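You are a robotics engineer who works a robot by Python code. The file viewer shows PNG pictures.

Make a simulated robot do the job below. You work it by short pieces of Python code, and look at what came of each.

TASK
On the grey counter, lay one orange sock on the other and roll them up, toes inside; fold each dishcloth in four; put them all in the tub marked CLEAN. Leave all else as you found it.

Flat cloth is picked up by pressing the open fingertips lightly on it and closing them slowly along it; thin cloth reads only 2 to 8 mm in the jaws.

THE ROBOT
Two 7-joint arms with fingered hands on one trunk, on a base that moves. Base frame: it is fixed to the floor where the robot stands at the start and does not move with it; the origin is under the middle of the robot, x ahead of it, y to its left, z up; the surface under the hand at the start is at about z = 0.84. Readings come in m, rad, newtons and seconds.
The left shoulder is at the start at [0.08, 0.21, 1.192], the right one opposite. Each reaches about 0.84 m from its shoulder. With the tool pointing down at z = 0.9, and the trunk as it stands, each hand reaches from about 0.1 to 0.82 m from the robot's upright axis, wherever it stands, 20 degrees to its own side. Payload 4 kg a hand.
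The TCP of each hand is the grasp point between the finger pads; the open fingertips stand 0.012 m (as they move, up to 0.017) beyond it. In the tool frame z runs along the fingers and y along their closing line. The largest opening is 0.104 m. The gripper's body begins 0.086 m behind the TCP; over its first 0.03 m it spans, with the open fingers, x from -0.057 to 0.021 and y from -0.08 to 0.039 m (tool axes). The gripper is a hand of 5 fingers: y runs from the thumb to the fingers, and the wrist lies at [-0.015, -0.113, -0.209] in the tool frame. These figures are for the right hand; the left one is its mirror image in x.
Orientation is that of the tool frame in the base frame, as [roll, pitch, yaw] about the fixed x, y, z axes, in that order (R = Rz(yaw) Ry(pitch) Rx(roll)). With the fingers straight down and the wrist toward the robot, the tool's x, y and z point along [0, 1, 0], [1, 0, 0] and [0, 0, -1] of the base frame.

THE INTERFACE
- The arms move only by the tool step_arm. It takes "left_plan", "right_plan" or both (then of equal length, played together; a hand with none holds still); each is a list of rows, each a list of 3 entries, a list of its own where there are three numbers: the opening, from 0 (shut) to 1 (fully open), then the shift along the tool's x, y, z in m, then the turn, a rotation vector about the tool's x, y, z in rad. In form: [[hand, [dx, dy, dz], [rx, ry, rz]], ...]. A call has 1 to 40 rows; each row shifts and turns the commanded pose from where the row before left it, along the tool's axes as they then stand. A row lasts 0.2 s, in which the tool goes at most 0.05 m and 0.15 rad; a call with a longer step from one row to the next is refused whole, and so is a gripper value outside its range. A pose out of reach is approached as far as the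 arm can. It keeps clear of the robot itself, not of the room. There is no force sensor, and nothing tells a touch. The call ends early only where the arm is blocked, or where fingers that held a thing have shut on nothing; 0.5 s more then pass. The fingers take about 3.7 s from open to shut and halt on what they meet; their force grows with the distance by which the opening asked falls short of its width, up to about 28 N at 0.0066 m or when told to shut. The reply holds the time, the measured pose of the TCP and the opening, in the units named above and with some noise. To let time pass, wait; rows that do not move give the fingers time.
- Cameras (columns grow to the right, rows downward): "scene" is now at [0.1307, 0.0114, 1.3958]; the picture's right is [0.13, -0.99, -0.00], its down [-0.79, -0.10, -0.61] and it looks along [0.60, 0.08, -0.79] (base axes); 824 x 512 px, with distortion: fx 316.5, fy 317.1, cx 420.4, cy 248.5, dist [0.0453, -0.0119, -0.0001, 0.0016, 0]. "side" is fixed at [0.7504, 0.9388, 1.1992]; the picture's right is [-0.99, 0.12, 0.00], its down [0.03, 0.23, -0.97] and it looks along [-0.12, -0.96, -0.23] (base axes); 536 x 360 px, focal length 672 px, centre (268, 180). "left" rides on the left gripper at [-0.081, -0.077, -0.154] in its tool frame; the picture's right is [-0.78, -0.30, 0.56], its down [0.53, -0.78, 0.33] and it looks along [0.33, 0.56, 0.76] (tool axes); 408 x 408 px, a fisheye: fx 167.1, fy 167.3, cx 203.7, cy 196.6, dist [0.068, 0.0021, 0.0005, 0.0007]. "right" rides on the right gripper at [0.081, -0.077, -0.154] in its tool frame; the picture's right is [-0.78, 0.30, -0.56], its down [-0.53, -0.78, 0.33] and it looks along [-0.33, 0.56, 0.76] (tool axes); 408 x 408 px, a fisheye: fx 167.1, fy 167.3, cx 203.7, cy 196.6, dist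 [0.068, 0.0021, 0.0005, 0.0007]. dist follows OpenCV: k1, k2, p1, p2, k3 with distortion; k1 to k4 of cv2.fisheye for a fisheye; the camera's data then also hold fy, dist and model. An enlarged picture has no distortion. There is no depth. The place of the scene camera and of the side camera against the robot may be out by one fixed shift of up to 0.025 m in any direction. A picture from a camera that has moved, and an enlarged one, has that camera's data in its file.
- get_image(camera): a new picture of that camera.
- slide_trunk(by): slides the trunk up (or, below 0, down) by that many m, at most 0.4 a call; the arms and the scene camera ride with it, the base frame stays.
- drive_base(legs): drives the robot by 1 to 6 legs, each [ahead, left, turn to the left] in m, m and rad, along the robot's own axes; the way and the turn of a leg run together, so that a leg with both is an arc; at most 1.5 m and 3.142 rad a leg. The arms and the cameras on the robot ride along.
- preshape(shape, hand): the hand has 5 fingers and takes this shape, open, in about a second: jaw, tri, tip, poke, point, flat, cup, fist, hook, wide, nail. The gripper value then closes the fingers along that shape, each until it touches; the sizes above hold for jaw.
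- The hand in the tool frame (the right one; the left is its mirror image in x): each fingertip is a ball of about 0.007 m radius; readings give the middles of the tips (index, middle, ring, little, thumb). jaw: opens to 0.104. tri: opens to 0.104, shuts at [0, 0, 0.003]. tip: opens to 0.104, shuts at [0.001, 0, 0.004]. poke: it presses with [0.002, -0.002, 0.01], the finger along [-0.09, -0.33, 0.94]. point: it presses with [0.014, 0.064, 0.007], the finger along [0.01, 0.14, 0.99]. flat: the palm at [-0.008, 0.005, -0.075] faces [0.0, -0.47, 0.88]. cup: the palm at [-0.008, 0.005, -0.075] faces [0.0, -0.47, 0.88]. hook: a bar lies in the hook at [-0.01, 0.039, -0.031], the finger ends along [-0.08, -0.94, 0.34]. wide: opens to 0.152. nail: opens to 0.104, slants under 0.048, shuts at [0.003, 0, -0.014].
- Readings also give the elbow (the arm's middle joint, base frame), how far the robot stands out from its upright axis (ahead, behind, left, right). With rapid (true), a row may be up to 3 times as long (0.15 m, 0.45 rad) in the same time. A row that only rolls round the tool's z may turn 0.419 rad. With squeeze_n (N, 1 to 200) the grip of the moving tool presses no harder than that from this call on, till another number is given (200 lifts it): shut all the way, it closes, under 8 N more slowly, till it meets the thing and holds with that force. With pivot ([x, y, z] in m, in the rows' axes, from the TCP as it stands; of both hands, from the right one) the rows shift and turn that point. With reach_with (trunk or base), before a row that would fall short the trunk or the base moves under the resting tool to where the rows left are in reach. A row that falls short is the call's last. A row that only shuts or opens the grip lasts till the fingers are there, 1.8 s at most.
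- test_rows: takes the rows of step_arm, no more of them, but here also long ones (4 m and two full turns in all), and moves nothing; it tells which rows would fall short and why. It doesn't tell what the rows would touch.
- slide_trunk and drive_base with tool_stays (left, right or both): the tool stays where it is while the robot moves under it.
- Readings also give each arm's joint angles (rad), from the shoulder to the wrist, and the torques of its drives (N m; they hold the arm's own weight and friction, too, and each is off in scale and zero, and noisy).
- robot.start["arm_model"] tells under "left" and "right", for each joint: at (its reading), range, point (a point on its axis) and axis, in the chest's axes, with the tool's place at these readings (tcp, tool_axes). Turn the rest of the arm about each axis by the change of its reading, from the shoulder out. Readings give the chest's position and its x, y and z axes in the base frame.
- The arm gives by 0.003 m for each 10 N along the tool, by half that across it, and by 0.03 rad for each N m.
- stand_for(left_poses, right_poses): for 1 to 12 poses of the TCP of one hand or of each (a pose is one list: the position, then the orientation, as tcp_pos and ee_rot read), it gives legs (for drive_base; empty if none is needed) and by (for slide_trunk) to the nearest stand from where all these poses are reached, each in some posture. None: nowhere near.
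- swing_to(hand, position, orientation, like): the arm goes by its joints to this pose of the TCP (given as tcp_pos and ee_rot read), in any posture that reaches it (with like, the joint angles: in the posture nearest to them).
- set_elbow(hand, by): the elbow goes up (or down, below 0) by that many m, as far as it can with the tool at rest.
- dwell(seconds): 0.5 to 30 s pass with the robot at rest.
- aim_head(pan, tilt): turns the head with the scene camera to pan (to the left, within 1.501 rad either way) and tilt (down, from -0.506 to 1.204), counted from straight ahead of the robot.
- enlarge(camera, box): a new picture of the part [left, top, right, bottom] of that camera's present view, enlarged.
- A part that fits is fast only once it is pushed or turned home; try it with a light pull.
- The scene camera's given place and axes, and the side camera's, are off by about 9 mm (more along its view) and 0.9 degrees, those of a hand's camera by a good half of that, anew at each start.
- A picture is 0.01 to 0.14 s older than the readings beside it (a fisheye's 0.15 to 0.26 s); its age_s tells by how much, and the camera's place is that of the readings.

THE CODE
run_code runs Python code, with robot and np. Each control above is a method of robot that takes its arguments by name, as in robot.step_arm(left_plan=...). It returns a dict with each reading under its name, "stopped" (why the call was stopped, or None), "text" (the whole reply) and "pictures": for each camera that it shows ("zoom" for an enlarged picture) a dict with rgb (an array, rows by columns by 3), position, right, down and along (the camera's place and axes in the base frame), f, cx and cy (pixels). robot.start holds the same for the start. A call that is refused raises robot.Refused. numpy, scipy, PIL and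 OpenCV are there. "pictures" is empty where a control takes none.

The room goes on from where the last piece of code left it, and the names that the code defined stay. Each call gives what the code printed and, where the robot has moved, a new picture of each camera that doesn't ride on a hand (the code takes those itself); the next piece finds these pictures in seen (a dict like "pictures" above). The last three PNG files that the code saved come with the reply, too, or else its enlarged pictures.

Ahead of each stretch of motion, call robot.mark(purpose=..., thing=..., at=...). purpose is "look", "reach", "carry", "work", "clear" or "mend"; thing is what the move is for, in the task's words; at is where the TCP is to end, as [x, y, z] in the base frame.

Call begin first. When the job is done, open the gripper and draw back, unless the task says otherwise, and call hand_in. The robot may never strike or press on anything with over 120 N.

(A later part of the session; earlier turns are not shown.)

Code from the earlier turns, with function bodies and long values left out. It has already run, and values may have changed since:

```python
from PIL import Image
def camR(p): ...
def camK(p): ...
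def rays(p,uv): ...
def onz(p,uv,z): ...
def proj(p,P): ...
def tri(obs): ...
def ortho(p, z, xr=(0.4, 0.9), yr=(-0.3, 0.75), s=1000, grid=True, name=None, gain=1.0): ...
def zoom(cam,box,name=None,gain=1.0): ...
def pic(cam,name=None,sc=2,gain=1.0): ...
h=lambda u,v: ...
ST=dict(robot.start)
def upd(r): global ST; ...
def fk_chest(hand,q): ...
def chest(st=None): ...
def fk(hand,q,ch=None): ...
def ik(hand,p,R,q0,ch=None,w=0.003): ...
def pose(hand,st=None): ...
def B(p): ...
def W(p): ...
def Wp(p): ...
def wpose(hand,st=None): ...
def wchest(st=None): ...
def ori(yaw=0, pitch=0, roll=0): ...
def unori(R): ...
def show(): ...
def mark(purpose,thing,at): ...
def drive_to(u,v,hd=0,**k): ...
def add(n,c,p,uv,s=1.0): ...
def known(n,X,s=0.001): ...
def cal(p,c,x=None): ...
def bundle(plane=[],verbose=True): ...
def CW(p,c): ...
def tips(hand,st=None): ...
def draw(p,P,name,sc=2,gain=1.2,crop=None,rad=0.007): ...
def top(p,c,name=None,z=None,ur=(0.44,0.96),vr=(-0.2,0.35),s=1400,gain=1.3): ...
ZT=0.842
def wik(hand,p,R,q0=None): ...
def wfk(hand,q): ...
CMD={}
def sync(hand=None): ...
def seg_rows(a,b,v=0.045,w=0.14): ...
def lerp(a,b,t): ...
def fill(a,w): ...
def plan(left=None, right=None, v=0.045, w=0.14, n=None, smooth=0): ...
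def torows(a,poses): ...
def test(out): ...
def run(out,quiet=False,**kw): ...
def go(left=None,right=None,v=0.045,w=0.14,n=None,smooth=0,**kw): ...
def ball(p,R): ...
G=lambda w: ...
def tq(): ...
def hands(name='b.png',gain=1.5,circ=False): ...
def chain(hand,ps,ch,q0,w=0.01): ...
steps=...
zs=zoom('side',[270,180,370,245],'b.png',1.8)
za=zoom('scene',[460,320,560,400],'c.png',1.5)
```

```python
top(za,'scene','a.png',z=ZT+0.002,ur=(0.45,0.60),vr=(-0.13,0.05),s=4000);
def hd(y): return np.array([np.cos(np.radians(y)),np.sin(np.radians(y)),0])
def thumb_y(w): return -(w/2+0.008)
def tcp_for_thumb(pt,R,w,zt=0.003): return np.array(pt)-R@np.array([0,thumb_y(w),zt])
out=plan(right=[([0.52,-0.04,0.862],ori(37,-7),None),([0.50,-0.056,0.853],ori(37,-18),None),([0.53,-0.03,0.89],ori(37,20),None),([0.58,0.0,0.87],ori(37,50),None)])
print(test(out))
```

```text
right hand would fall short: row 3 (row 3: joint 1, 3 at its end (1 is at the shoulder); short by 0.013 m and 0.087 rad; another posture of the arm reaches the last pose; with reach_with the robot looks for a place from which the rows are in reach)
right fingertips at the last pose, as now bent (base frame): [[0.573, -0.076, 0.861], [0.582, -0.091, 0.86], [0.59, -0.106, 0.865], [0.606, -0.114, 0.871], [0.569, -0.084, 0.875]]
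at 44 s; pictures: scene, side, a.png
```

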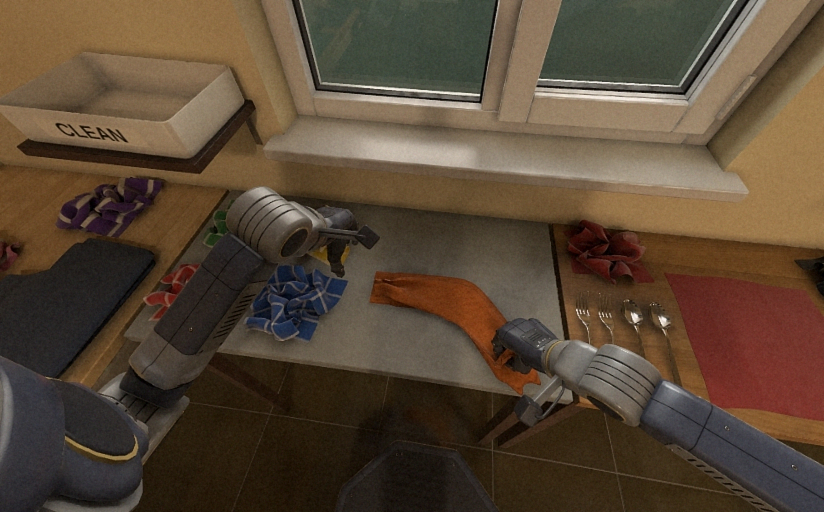

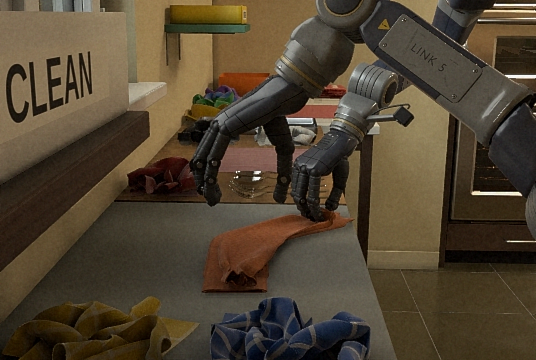

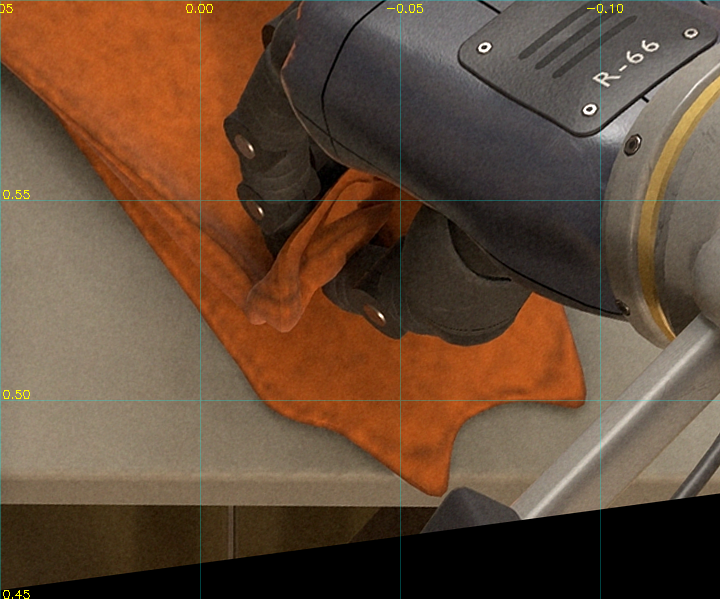

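```python
mark('mend','orange socks',[0.51,-0.056,0.853])
r=drive_to(0.135,0.09,tool_stays='right'); sync(); show()
ZS=0.8405
def pinch_rows(pt,yaw,w0,w1,p0,p1,n,roll=0,zt0=0.003,zt1=0.002):
    # thumb ball centre stays at pt while the hand closes from w0 to w1
    o=[]
    for i in range(1,n+1):
        t=i/n; w=w0+(w1-w0)*t; R=ori(yaw,p0+(p1-p0)*t,roll)
        o.append((tcp_for_thumb(pt,R,w,zt0+(zt1-zt0)*t),R,G(w)))
    return o
pt=np.array([0.504,-0.060,ZS+0.007])
R=ori(37,-6); p=tcp_for_thumb(pt,R,0.04); print(p)
r=go(right=[(p+[0,0,0.008],R,G(.04)),(p,None,None)],n=[6,2])
print(tips('right'))
zs0=zoom('side',[270,180,370,245],'a.png',1.8)
za=zoom('scene',[440,280,560,380],'c.png',1.5)
```

```text
left [0.5822 0.2759 0.9791] [-0.2  0.2 -0.1] w 0.0595 q [ 1.08  0.6  -1.35  2.09  0.34 -1.56  0.53] elb [0.27 0.45 1.02]
right [ 0.5293 -0.033   0.8542] [37.1  0.1  0.1] w 0.0088 q [ 1.22  0.92 -2.08  1.91  0.55 -0.79  0.4 ] elb [ 0.28 -0.36  1.1 ]
base [0.134 0.08 ] -0.002 chest z 1.2724 t 46.4 stopped None
[ 0.526  -0.0434  0.8534]
right at [ 0.5253 -0.0429  0.8558] [37.1 -5.9  0. ] err mm [-0.7  0.5  2.4] rot 0.003 w 0.039 q [ 1.37  0.93 -2.18  1.94  0.48 -0.63  0.37]
[[ 0.5437 -0.0217  0.8546]
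 [ 0.554  -0.0352  0.8549]
 [ 0.5639 -0.0485  0.8582]
 [ 0.5734 -0.0606  0.8713]
 [ 0.5042 -0.0604  0.8501]]
at 48 s; pictures: scene, side, a.png, c.png
```

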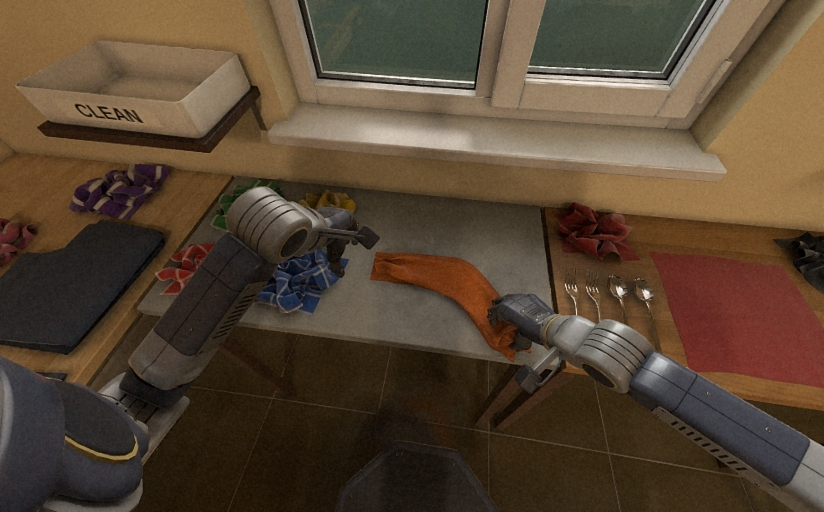

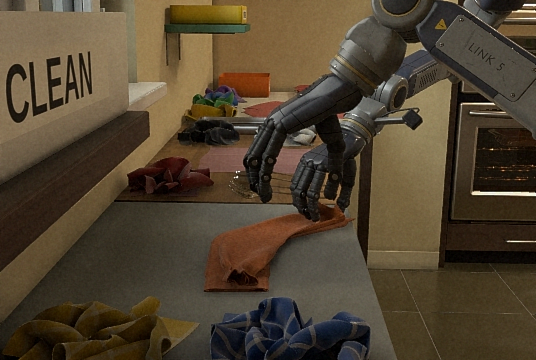

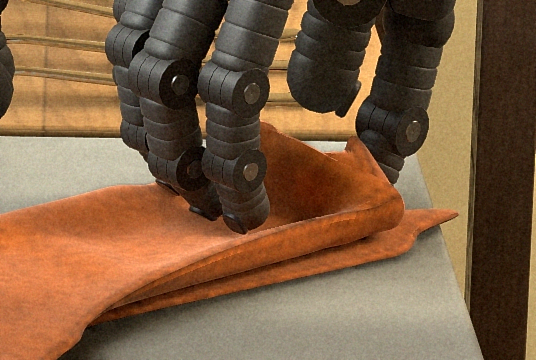

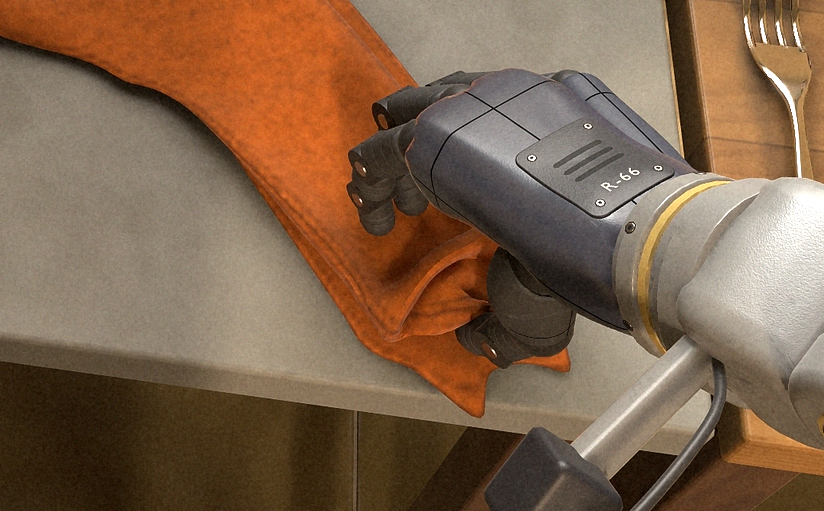

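```python
mark('work','orange socks',[0.512,-0.054,0.852])
pt=np.array([0.504,-0.060,0.847])
o=[(tcp_for_thumb(pt,ori(37,-3.5),0.04),ori(37,-3.5),G(.04))]
for w,pi in zip(np.linspace(0.036,0.004,9),[-4,-4.5,-5,-5.5,-6.5,-7.5,-9,-11,-13]):
    R=ori(37,pi); o.append((tcp_for_thumb(pt,R,w,0.0025),R,G(w)))
o.append((o[-1][0],o[-1][1],0))
r=run({'right':o})
print(tips('right'))
zs0=zoom('side',[270,180,370,245],'a.png',1.8)
za=zoom('scene',[460,295,560,375],'c.png',1.5)
zr=zoom('right',[150,190,240,280],'b.png',1.3)
```

```text
right at [ 0.5113 -0.0544  0.8524] [ 37.2 -12.8  -0.2] err mm [-0.   0.1  0.7] rot 0.005 w 0.0109 q [ 1.57  0.94 -2.33  1.95  0.39 -0.42  0.34]
[[ 0.5182 -0.0424  0.8513]
 [ 0.528  -0.0557  0.8525]
 [ 0.534  -0.0721  0.8549]
 [ 0.5426 -0.0846  0.8665]
 [ 0.507  -0.0546  0.8523]]
at 52 s; pictures: scene, side, a.png, c.png, b.png
```

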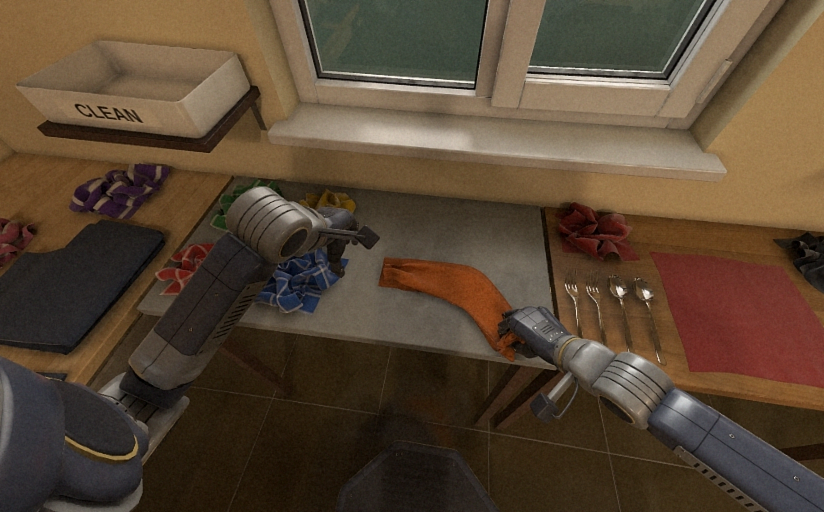

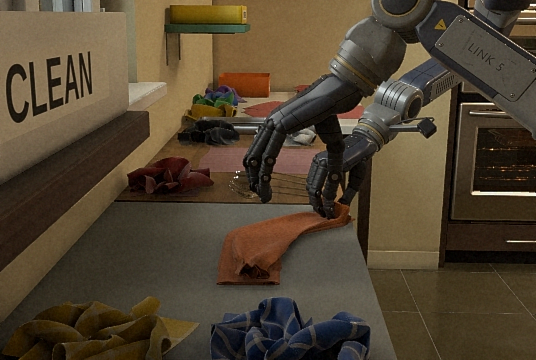

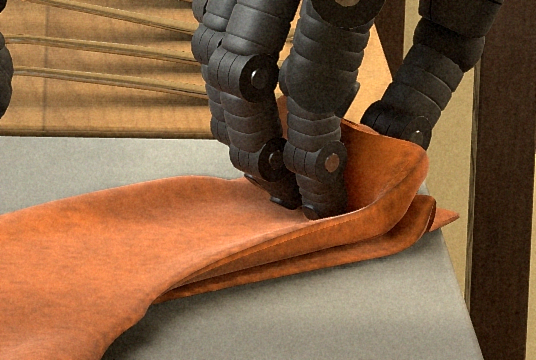

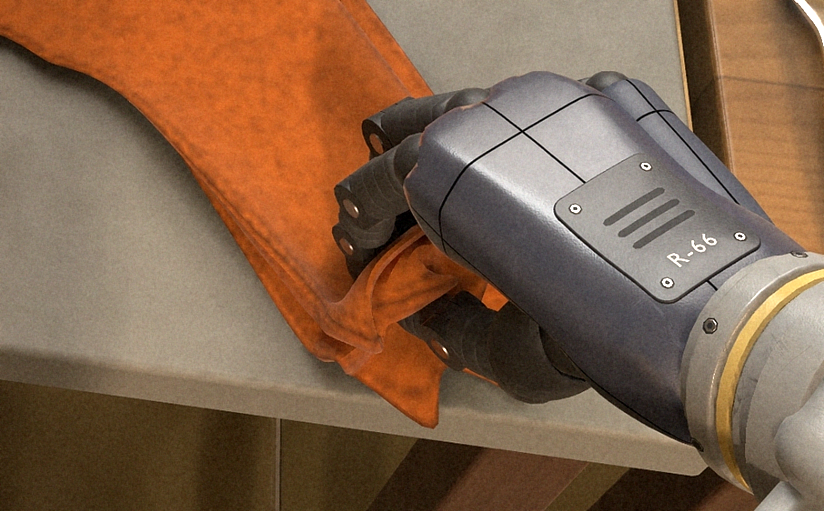

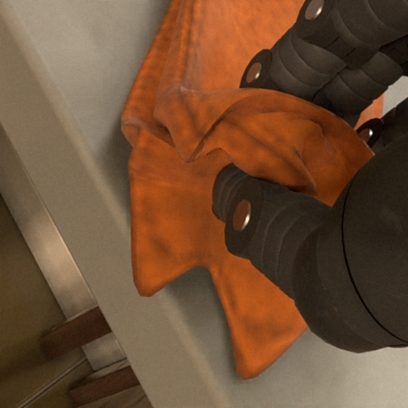

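```python
p0=CMD['right'][0].copy(); d=hd(37); Z=np.array([0,0,1.])
mark('work','orange socks',p0+d*0.048+Z*0.017)
out=plan(right=[(p0+d*0.008+Z*0.018,ori(37,5),None),(p0+d*0.028+Z*0.03,ori(37,30),None),(p0+d*0.05+Z*0.018,ori(37,52),None)],n=[3,4,4],smooth=1)
print(test(out))
r=run(out)
def look3(sb,cb,g=1.7):
    global zs,za,zr
    zs=zoom('side',sb,'a.png',g); za=zoom('scene',cb,'c.png',1.5); zr=zoom('right',[135,165,255,285],'b.png',1.4)
def around(cam,P,wd,ht=None):
    base=CW(seen[cam] if cam in seen else pic(cam),cam) if False else CW(pic(cam),cam)
    uv=proj(base,P)[0]; H,Wd=base['rgb'].shape[:2]; ht=ht or wd*H/Wd
    l=np.clip(uv[0]-wd/2,0,Wd-wd); t=np.clip(uv[1]-ht/2,0,H-ht)
    return [l,t,l+wd,t+ht]
def lookat(P,hand='right',sw=110,cw=110,g=1.7):
    global zs,za,zr
    zs=zoom('side',around('side',P,sw),'a.png',g); za=zoom('scene',around('scene',P,cw),'b.png',1.5)
    zr=zoom(hand,around(hand,P,130),'c.png',1.4)
lookat(CMD['right'][0])
```

```text
every row is in reach
right fingertips at the last pose, as now bent (base frame): [[0.543, -0.097, 0.858], [0.552, -0.111, 0.858], [0.559, -0.127, 0.863], [0.576, -0.134, 0.87], [0.539, -0.103, 0.873]]
right at [ 0.5513 -0.0242  0.8697] [36.9 51.9 -0.2] err mm [0.  0.2 0. ] rot 0.003 w 0.0106 q [ 0.29  1.16 -1.66  1.15  1.29 -1.58  0.27]
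at 55 s; pictures: scene, side, a.png, b.png, c.png
```

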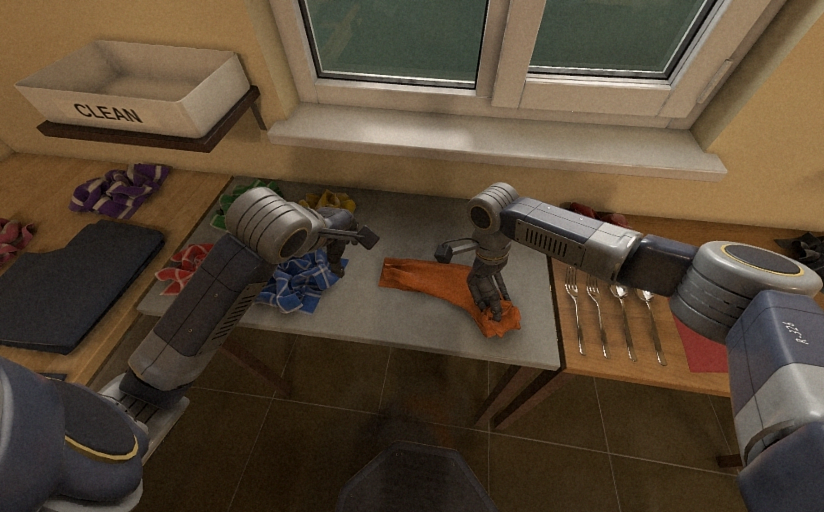

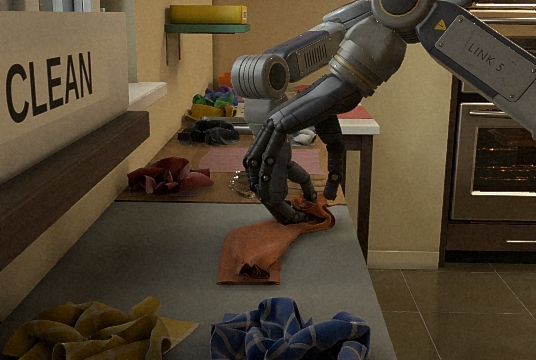

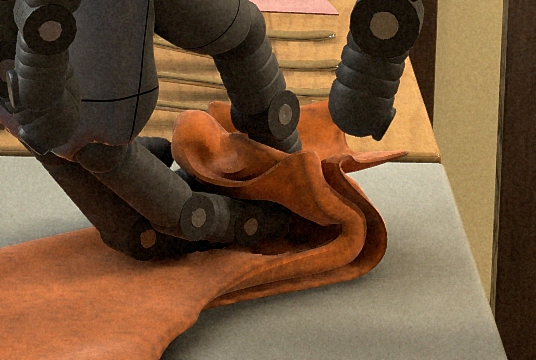

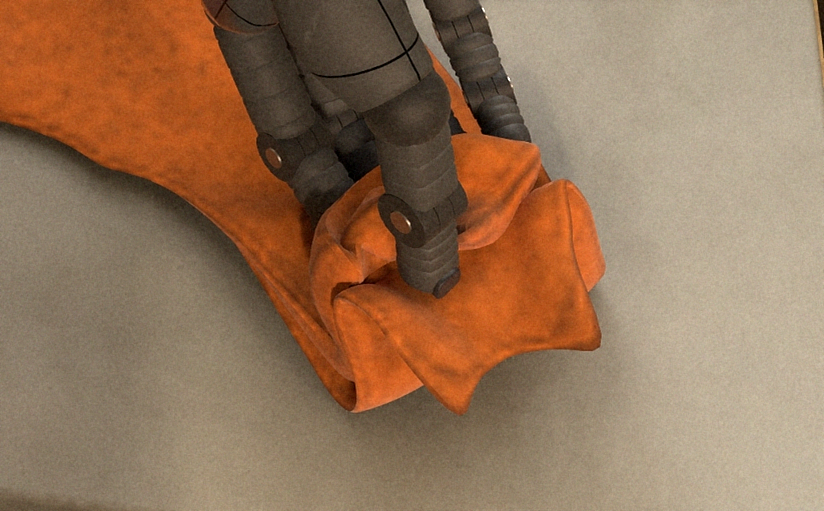

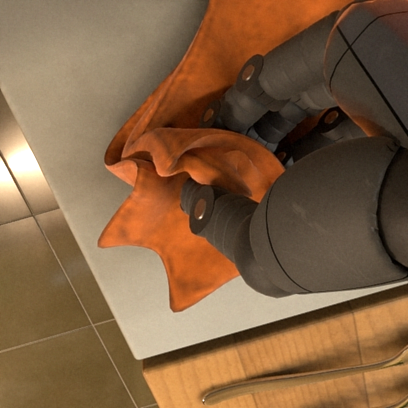

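```python
p1=CMD['right'][0].copy()
out=plan(right=[(p1+d*0.024+Z*0.000,ori(37,50),None),(p1+d*0.026+Z*0.008,None,G(.024)),(p1+d*0.066+Z*0.012,ori(37,40),None),(p1+d*0.055+Z*0.06,ori(37,5),G(.04))],n=[3,4,3,5])
print(test(out))
r=run(out)
lookat(p1+d*0.01)
```

```text
every row is in reach
right fingertips at the last pose, as now bent (base frame): [[0.597, -0.067, 0.926], [0.605, -0.082, 0.926], [0.611, -0.098, 0.929], [0.62, -0.11, 0.941], [0.585, -0.078, 0.929]]
right at [0.5954 0.0091 0.9302] [37.   4.7  0. ] err mm [0.2 0.4 0.5] rot 0.005 w 0.0371 q [ 0.78  1.11 -1.69  1.79  0.85 -1.05  0.46]
at 59 s; pictures: scene, side, a.png, b.png, c.png
```

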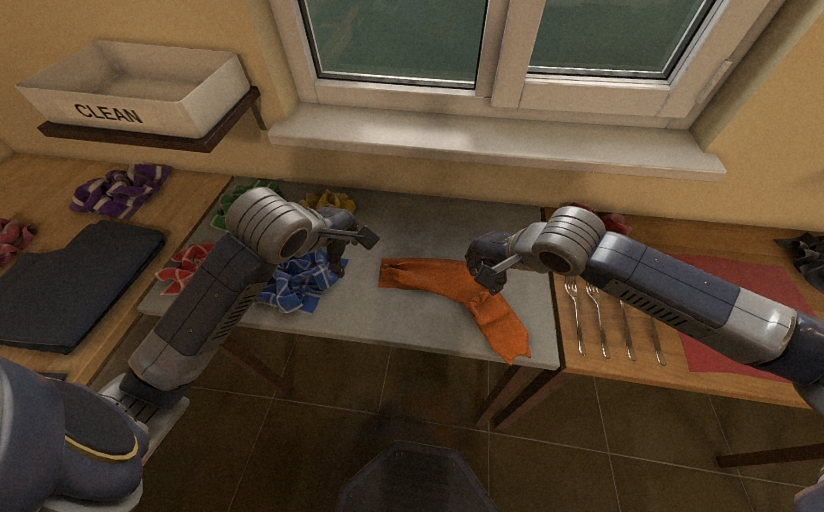

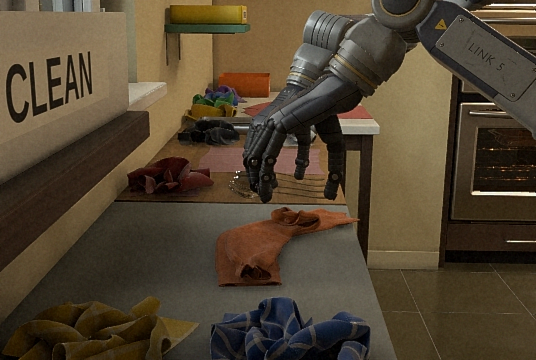

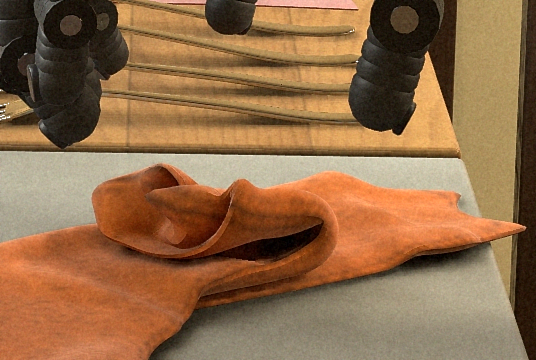

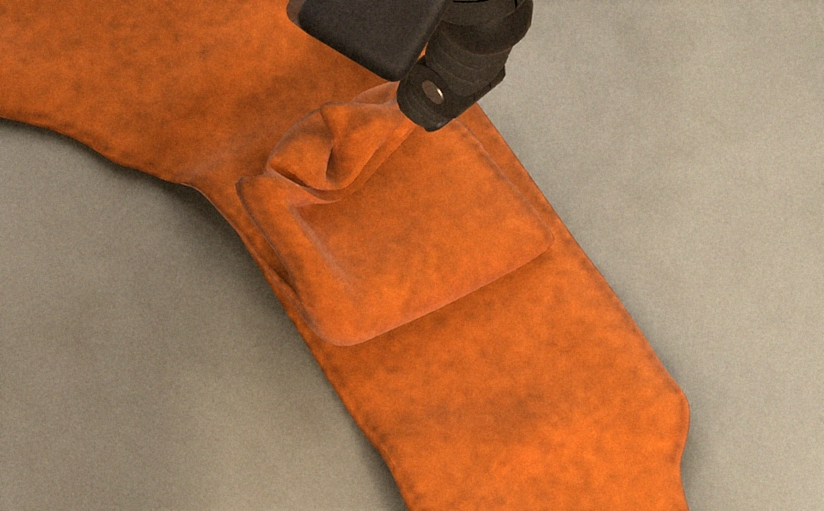

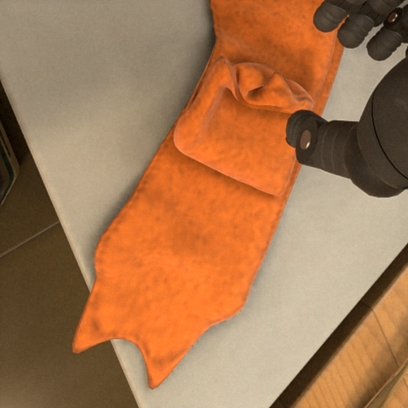

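```python
za=zoom('scene',[360,240,560,380])
top(za,'scene','a.png',z=ZT+0.004,ur=(0.44,0.76),vr=(-0.16,0.30),s=2400);
pr=pic('right'); top(pr,'right','b.png',z=ZT+0.004,ur=(0.44,0.76),vr=(-0.16,0.30),s=2400,gain=1.1);
```

```text
at 59 s; pictures: a.png, b.png
```

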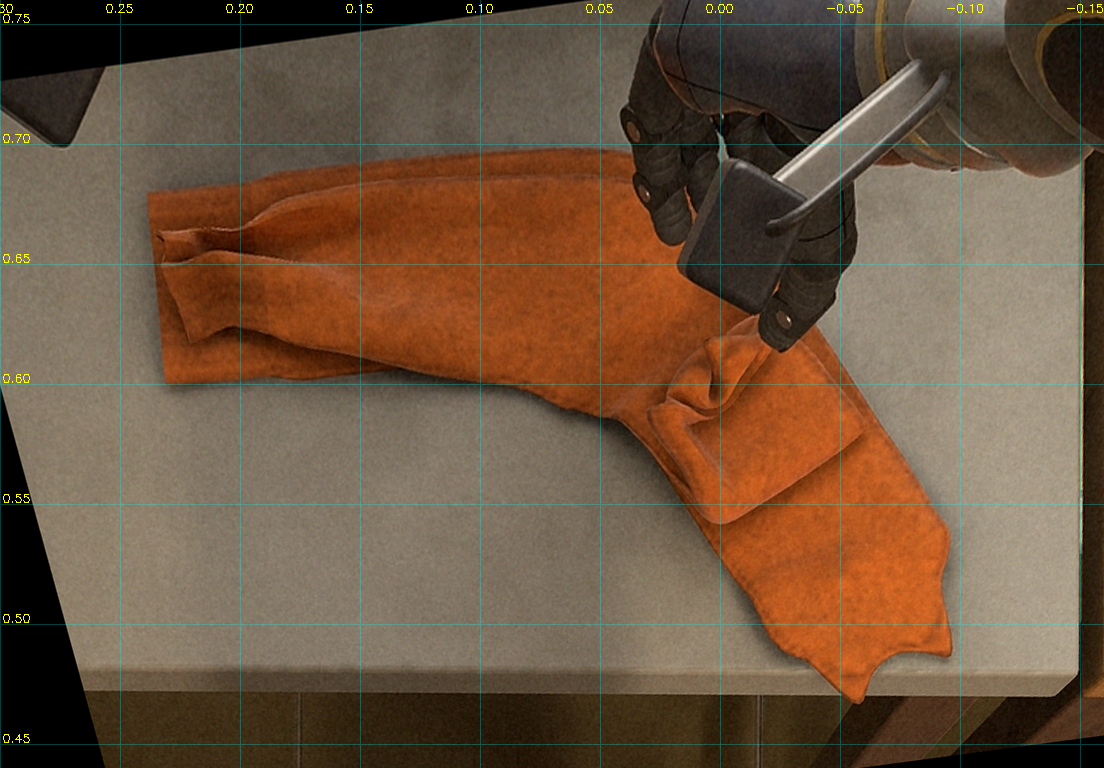

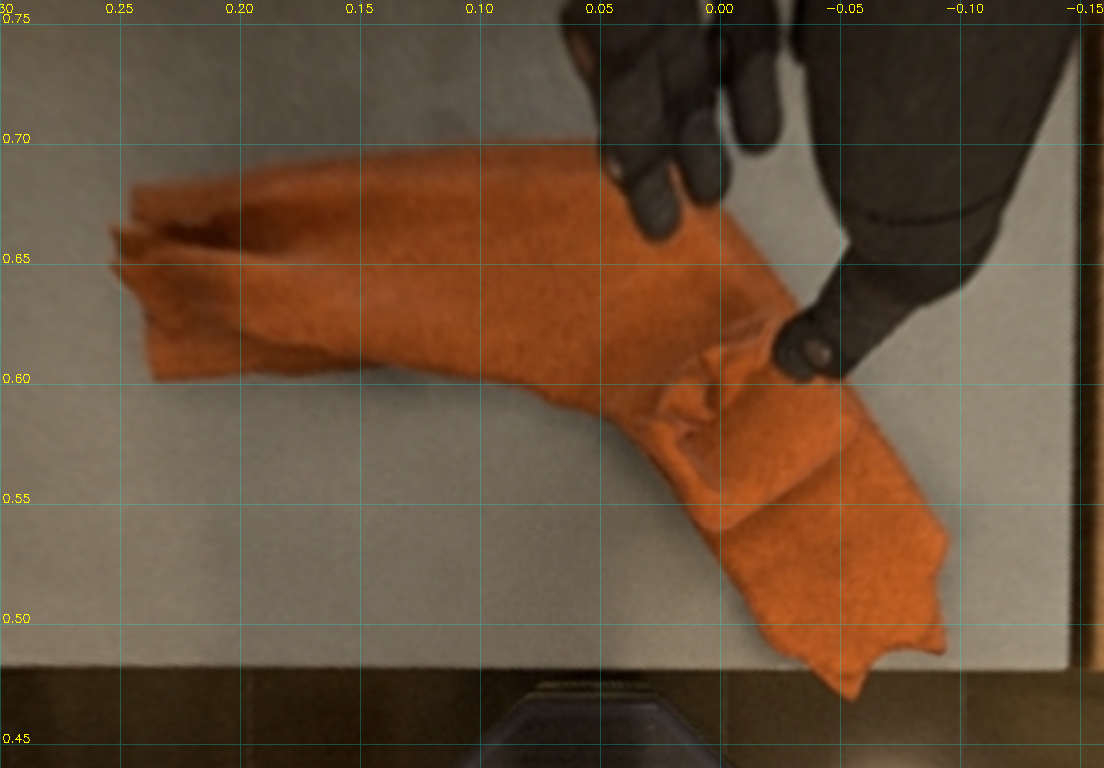

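```python
def pose_from_tips(th,fi,yaw,roll=0,zt=0.003,zf=0.004):
    # th, fi: centres of thumb ball and of the finger balls (in the closing plane); returns TCP pose and opening
    th=np.array(th,float);fi=np.array(fi,float); dv=fi-th; sep=np.linalg.norm(dv)
    pitch=-np.degrees(np.arctan2(dv[2],dv@hd(yaw)))-np.degrees((zf-zt)/max(sep,0.02))
    R=ori(yaw,pitch,roll); w=max(0,sep-0.0152)
    return (th+fi)/2-R@np.array([0,-0.0005,(zt+zf)/2]),R,G(w)
d=hd(32)
th0=np.array([0.466,-0.072,0.837]); fi0=th0+d*0.039; fi0[2]=0.8485
th1=th0+d*0.007; th1[2]=0.843; fi1=th1+d*0.016; fi1[2]=0.8485
A=pose_from_tips(th0,fi0,32); E=pose_from_tips(th1,fi1,32); print(A[0],unori(A[1]),A[2]*.104,E[0],unori(E[1]),E[2]*.104)
out=plan(right=[(A[0]+Z*0.04+d*0.02,ori(32,-12),A[2]),(A[0],A[1],A[2])],n=[5,4],smooth=1)
print(test(out))
```

```text
[ 0.482  -0.062   0.8462] [ 32.     -17.8384   0.    ] 0.025460177077823977 [ 0.478  -0.0645  0.8492] [ 32.     -21.8352   0.    ] 0.0017189243156886646
every row is in reach
right fingertips at the last pose, as now bent (base frame): [[0.491, -0.115, 0.851], [0.498, -0.13, 0.851], [0.504, -0.146, 0.853], [0.508, -0.161, 0.866], [0.446, -0.141, 0.835]]
at 59 s; pictures: scene, side
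```

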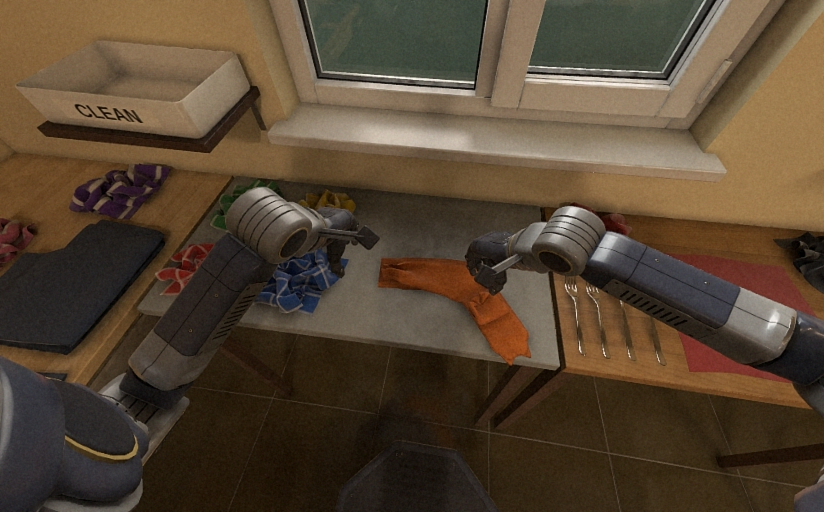

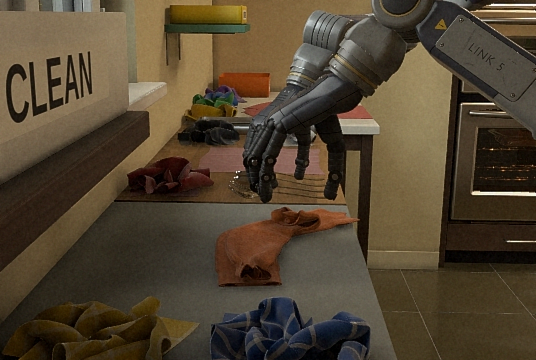

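```python
mark('mend','orange socks',A[0])
out=plan(right=[(A[0]+Z*0.04,ori(32,-14),A[2]),(A[0]+Z*0.012-d*0.003,A[1],A[2]),(A[0],A[1],A[2])],n=[5,2,2],smooth=1)
r=run(out); print(tips('right'))
lookat(A[0])
```

```text
right at [ 0.4826 -0.0619  0.8469] [ 32.1 -17.9   0. ] err mm [0.6 0.1 0.7] rot 0.002 w 0.0259 q [ 1.81  0.94 -2.55  1.98 -0.09 -0.28  0.69]
[[ 0.4961 -0.0469  0.849 ]
 [ 0.5055 -0.0614  0.8491]
 [ 0.5135 -0.0755  0.8531]
 [ 0.52   -0.0894  0.8657]
 [ 0.4668 -0.0722  0.8384]]
at 61 s; pictures: scene, side, a.png, b.png, c.png
```

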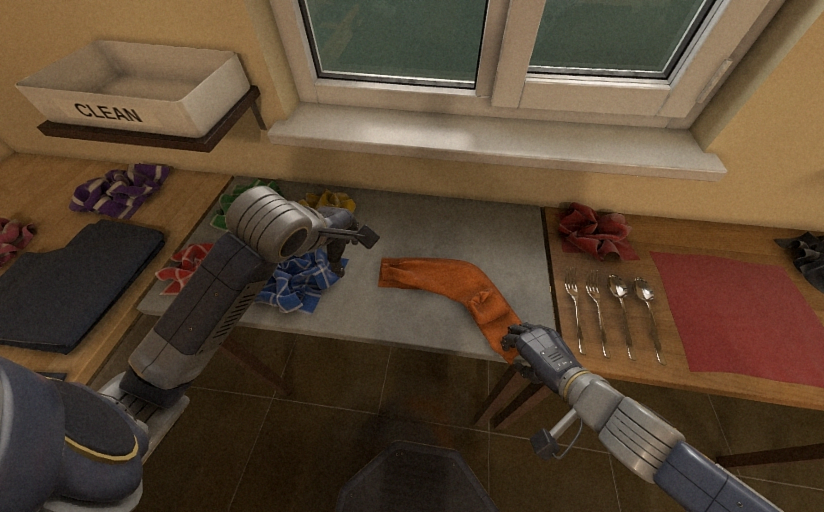

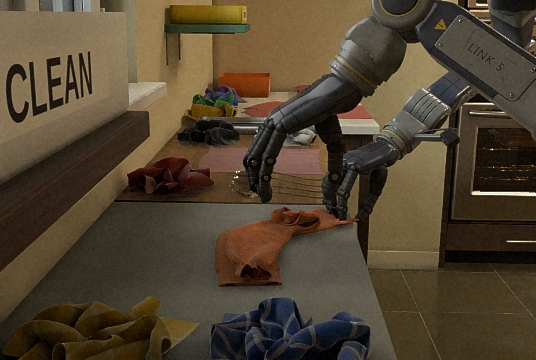

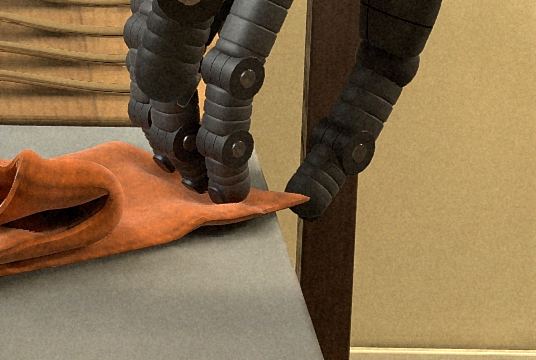

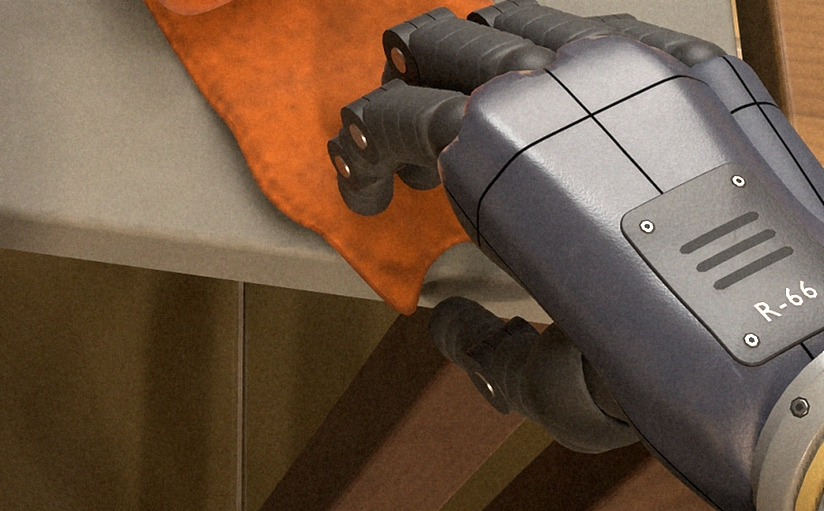

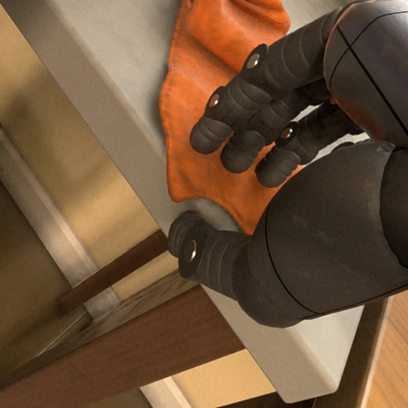

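```python
def tiprows(th0,fi0,th1,fi1,yaw,n,yaw1=None):
    yaw1=yaw if yaw1 is None else yaw1
    return [pose_from_tips(np.array(th0)+(np.array(th1)-th0)*i/n,np.array(fi0)+(np.array(fi1)-fi0)*i/n,yaw+(yaw1-yaw)*i/n) for i in range(1,n+1)]
fi2=fi0+d*0.010
o=tiprows(th0,fi0,th0,fi0+d*0.005+Z*0.006,32,2)+tiprows(th0,fi0+d*0.005+Z*0.006,th0,fi2+Z*0.003,32,1)+tiprows(th0,fi2+Z*0.003,th0,fi2-Z*0.0005,32,1)
fi1[2]=0.848
o+=tiprows(th0,fi2-Z*0.0005,th1,fi1,32,8); o.append((o[-1][0],o[-1][1],0))
r=run({'right':o}); print(tips('right'))
lookat(A[0])
```

```text
right at [ 0.4791 -0.0657  0.8494] [ 32.1 -17.3   0. ] err mm [ 1.  -1.2  0.4] rot 0.051 w 0.008 q [ 1.83  0.95 -2.55  2.   -0.02 -0.28  0.61]
[[ 0.4844 -0.0551  0.8483]
 [ 0.4945 -0.0684  0.85  ]
 [ 0.5002 -0.0855  0.8505]
 [ 0.5059 -0.0989  0.864 ]
 [ 0.4738 -0.0681  0.8464]]
at 65 s; pictures: scene, side, a.png, b.png, c.png
```

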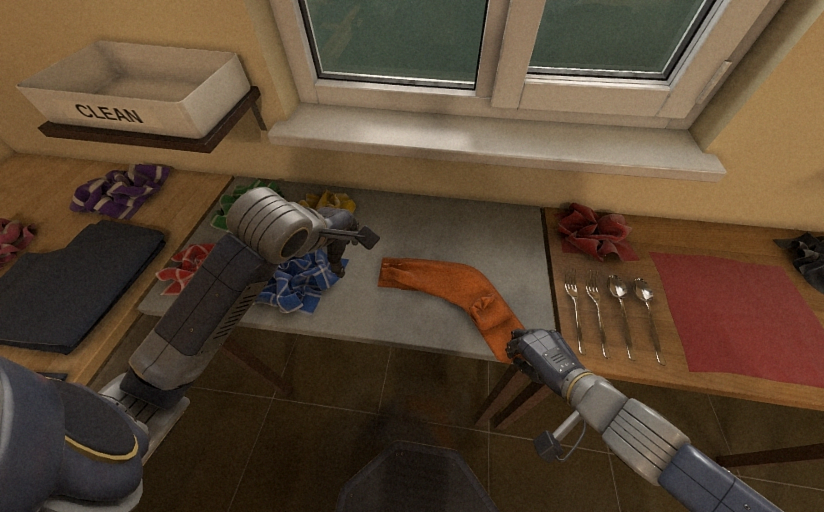

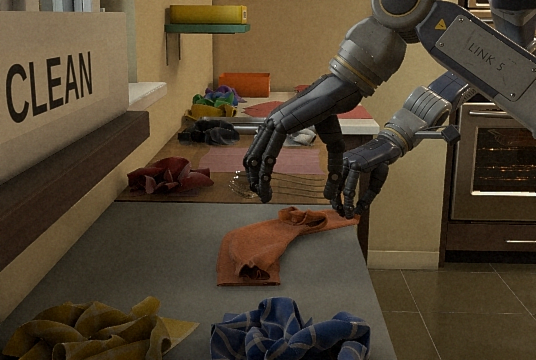

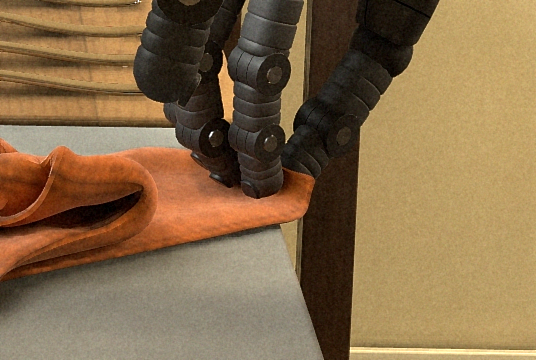

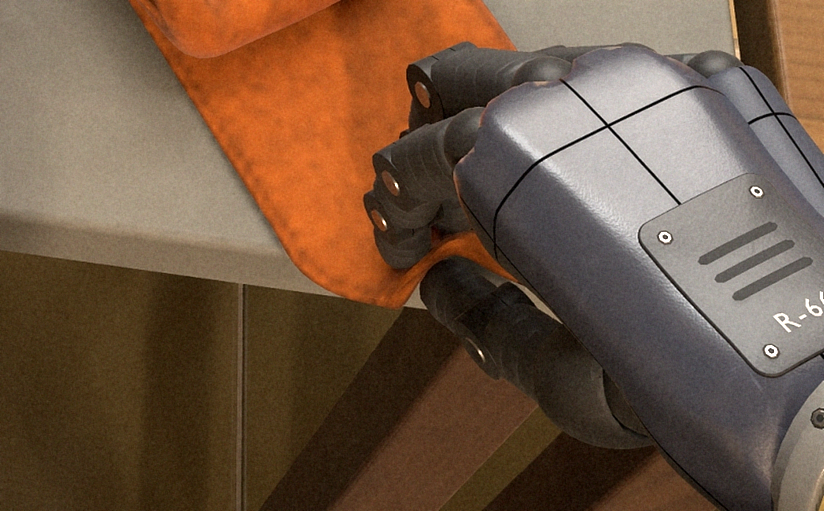

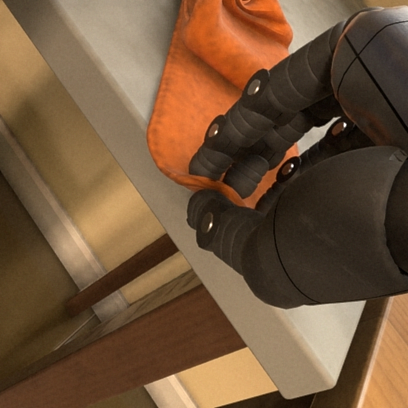

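```python
sync('right'); p0=CMD['right'][0].copy()
mark('work','orange socks',p0+d*0.125+Z*0.03)
out=plan(right=[(p0+d*0.01+Z*0.025,ori(32,-8),None),(p0+d*0.05+Z*0.055,ori(32,12),None),(p0+d*0.095+Z*0.052,ori(32,30),None),(p0+d*0.125+Z*0.032,ori(32,40),None)],n=[2,3,3,3],smooth=1)
print(test(out))
r=run(out)
lookat(p0+d*0.1+Z*0.02,sw=130,cw=130)
```

```text
every row is in reach
right fingertips at the last pose, as now bent (base frame): [[0.58, -0.077, 0.872], [0.59, -0.091, 0.871], [0.595, -0.108, 0.875], [0.61, -0.117, 0.884], [0.573, -0.085, 0.884]]
right at [0.5846 0.0014 0.8808] [32.1 39.8  0.2] err mm [-0.5  0.8 -0.6] rot 0.005 w 0.0024 q [ 0.33  1.25 -1.71  1.23  1.33 -1.38  0.39]
at 68 s; pictures: scene, side, a.png, b.png, c.png
```

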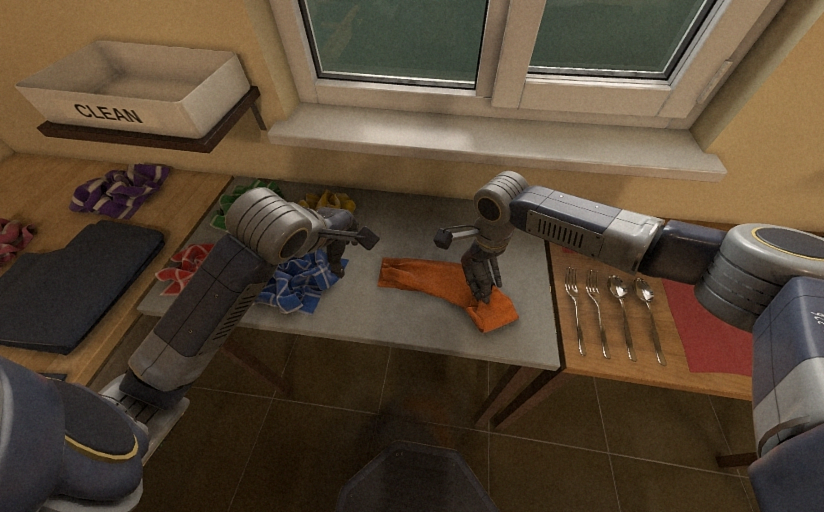

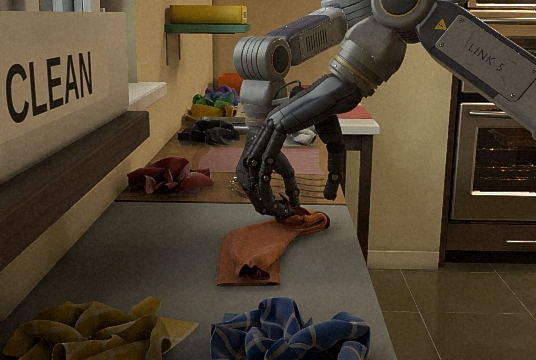

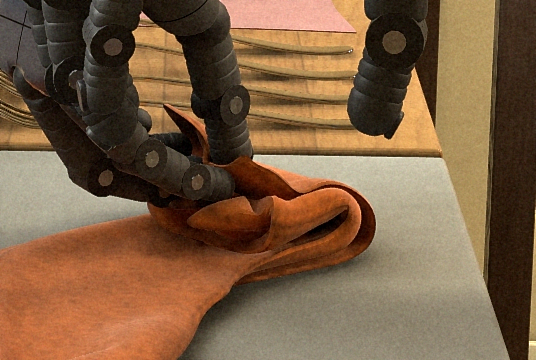

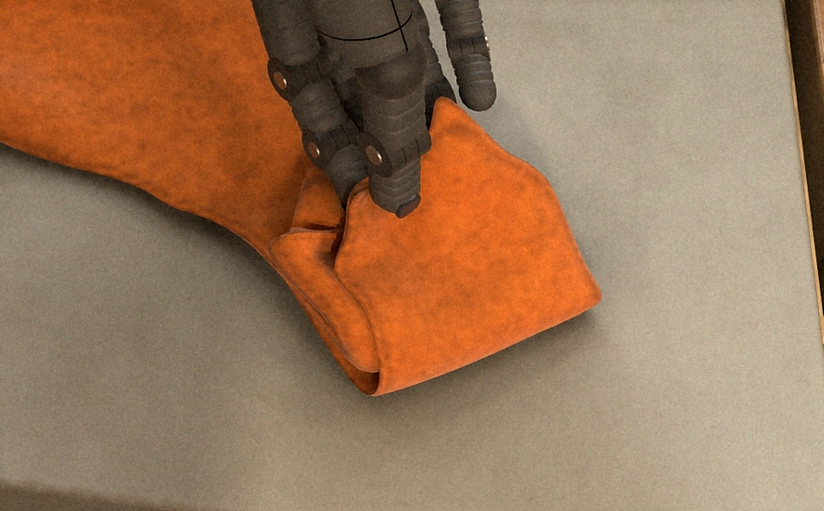

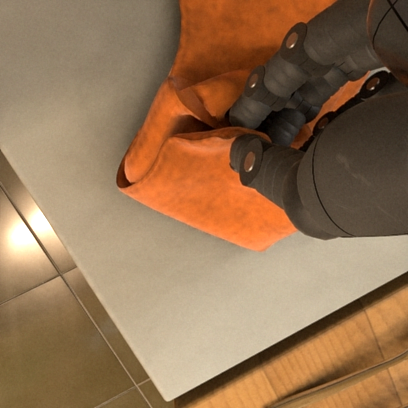

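```python
nl=np.array([-np.sin(np.radians(32)),np.cos(np.radians(32)),0])
p1=CMD['right'][0]+d*0.010+nl*0.006
R1_=CMD['right'][1]
th=p1+R1_@np.array([0,-0.008,0.002]); fi=p1+R1_@np.array([0,0.008,0.004]); print(th,fi)
def setz(p,z): q=np.array(p,float); q[2]=z; return q
def tipsplan(keys,hand='right',first=None):
    # keys: (thumb, fingers, yaw, rows)
    o=[] ; 
    for a,b in zip(keys[:-1],keys[1:]):
        n=b[3]
        while True:
            seg=tiprows(a[0],a[1],b[0],b[1],a[2],n,b[2]); full=[pose_from_tips(a[0],a[1],a[2])]+seg
            if all(seg_rows(x,y)==1 and abs(x[2]-y[2])*0.104<0.0058 for x,y in zip(full[:-1],full[1:])): break
            n+=1
        o+=seg
    return o
def bridge(hand,o):
    m=seg_rows(CMD[hand],o[0]); return [lerp(CMD[hand],o[0],(j+1)/m) for j in range(m-1)]+o
thp=setz(th-d*0.008,0.868)
keys=[(th,fi,32,0),(setz(th-d*0.003,0.878),setz(fi+d*0.012,0.872),32,3),(thp,setz(thp+d*0.042,0.874),32,3),(thp,setz(thp+d*0.040,0.884),32,2)]
o=[(p1,R1_,0)]*1+tipsplan(keys)
o=bridge('right',o)
print(len(o),[(x[0].round(3).tolist(),round(unori(x[1])[1]),round(x[2]*104)) for x in o])
r=run({'right':o}); print(tips('right'))
lookat(p1,sw=130,cw=130)
```

```text
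[0.5841 0.007  0.885 ] [0.5934 0.0129 0.8732]
14 [([0.59, 0.011, 0.881], 40, 0), ([0.591, 0.012, 0.881], 37, 2), ([0.592, 0.012, 0.881], 31, 3), ([0.592, 0.012, 0.88], 25, 5), ([0.592, 0.012, 0.88], 21, 6), ([0.593, 0.012, 0.879], 17, 8), ([0.593, 0.013, 0.879], 14, 10), ([0.594, 0.013, 0.878], 11, 11), ([0.594, 0.013, 0.877], 4, 15), ([0.594, 0.013, 0.877], -2, 19), ([0.595, 0.014, 0.876], -6, 23), ([0.595, 0.014, 0.875], -9, 27), ([0.594, 0.013, 0.877], -16, 27), ([0.594, 0.013, 0.879], -23, 28)]
right at [0.5937 0.0137 0.8786] [ 32.2 -23.5   0.1] err mm [ 0.2  0.8 -0.8] rot 0.008 w 0.0267 q [ 1.27  0.76 -2.12  1.81 -0.02 -0.44  0.76]
[[ 0.6082  0.0299  0.8836]
 [ 0.6175  0.0149  0.8831]
 [ 0.6269  0.001   0.8866]
 [ 0.6305 -0.014   0.899 ]
 [ 0.5787  0.0033  0.8674]]
at 71 s; pictures: scene, side, a.png, b.png, c.png
```

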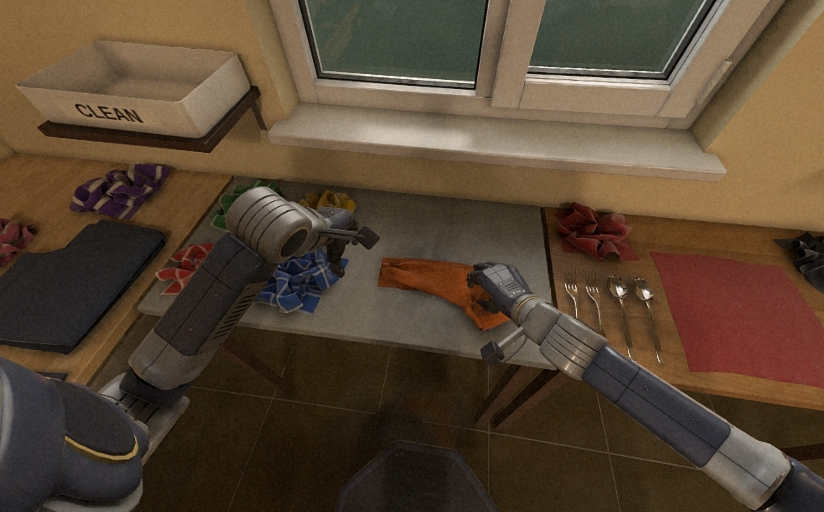

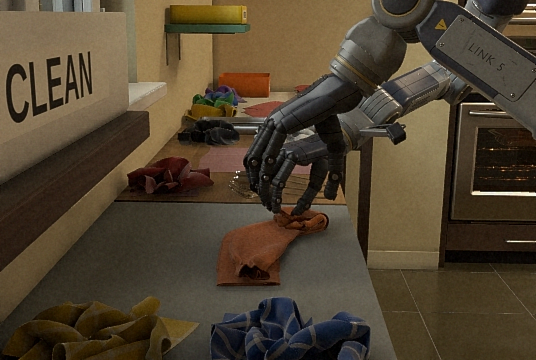

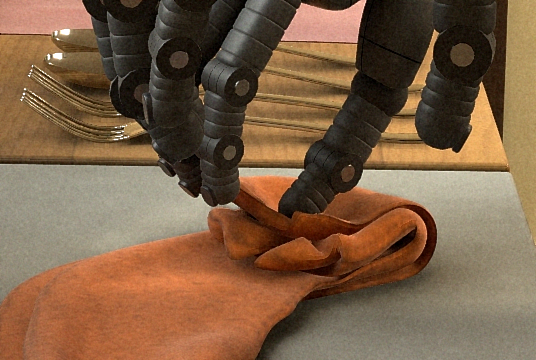

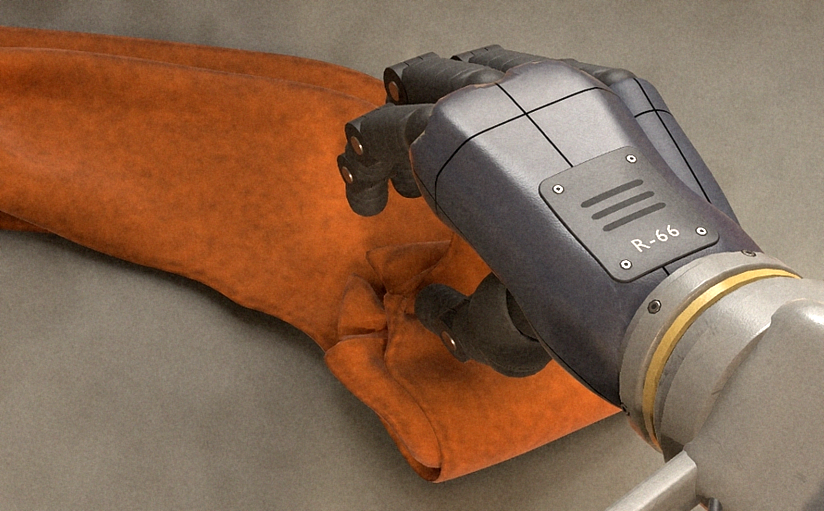

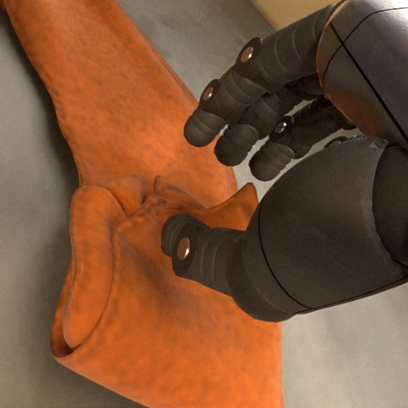

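```python
pr=zoom('right',around('right',[0.57,-0.01,0.86],170))
a=top(za,'scene',z=0.856,ur=(0.48,0.72),vr=(-0.10,0.12),s=2800);b=top(pr,'right',z=0.856,ur=(0.48,0.72),vr=(-0.10,0.12),s=2800,gain=1.2)
Image.fromarray(np.hstack([a,b])).save('a.png')
```

```text
at 71 s; pictures: a.png
```

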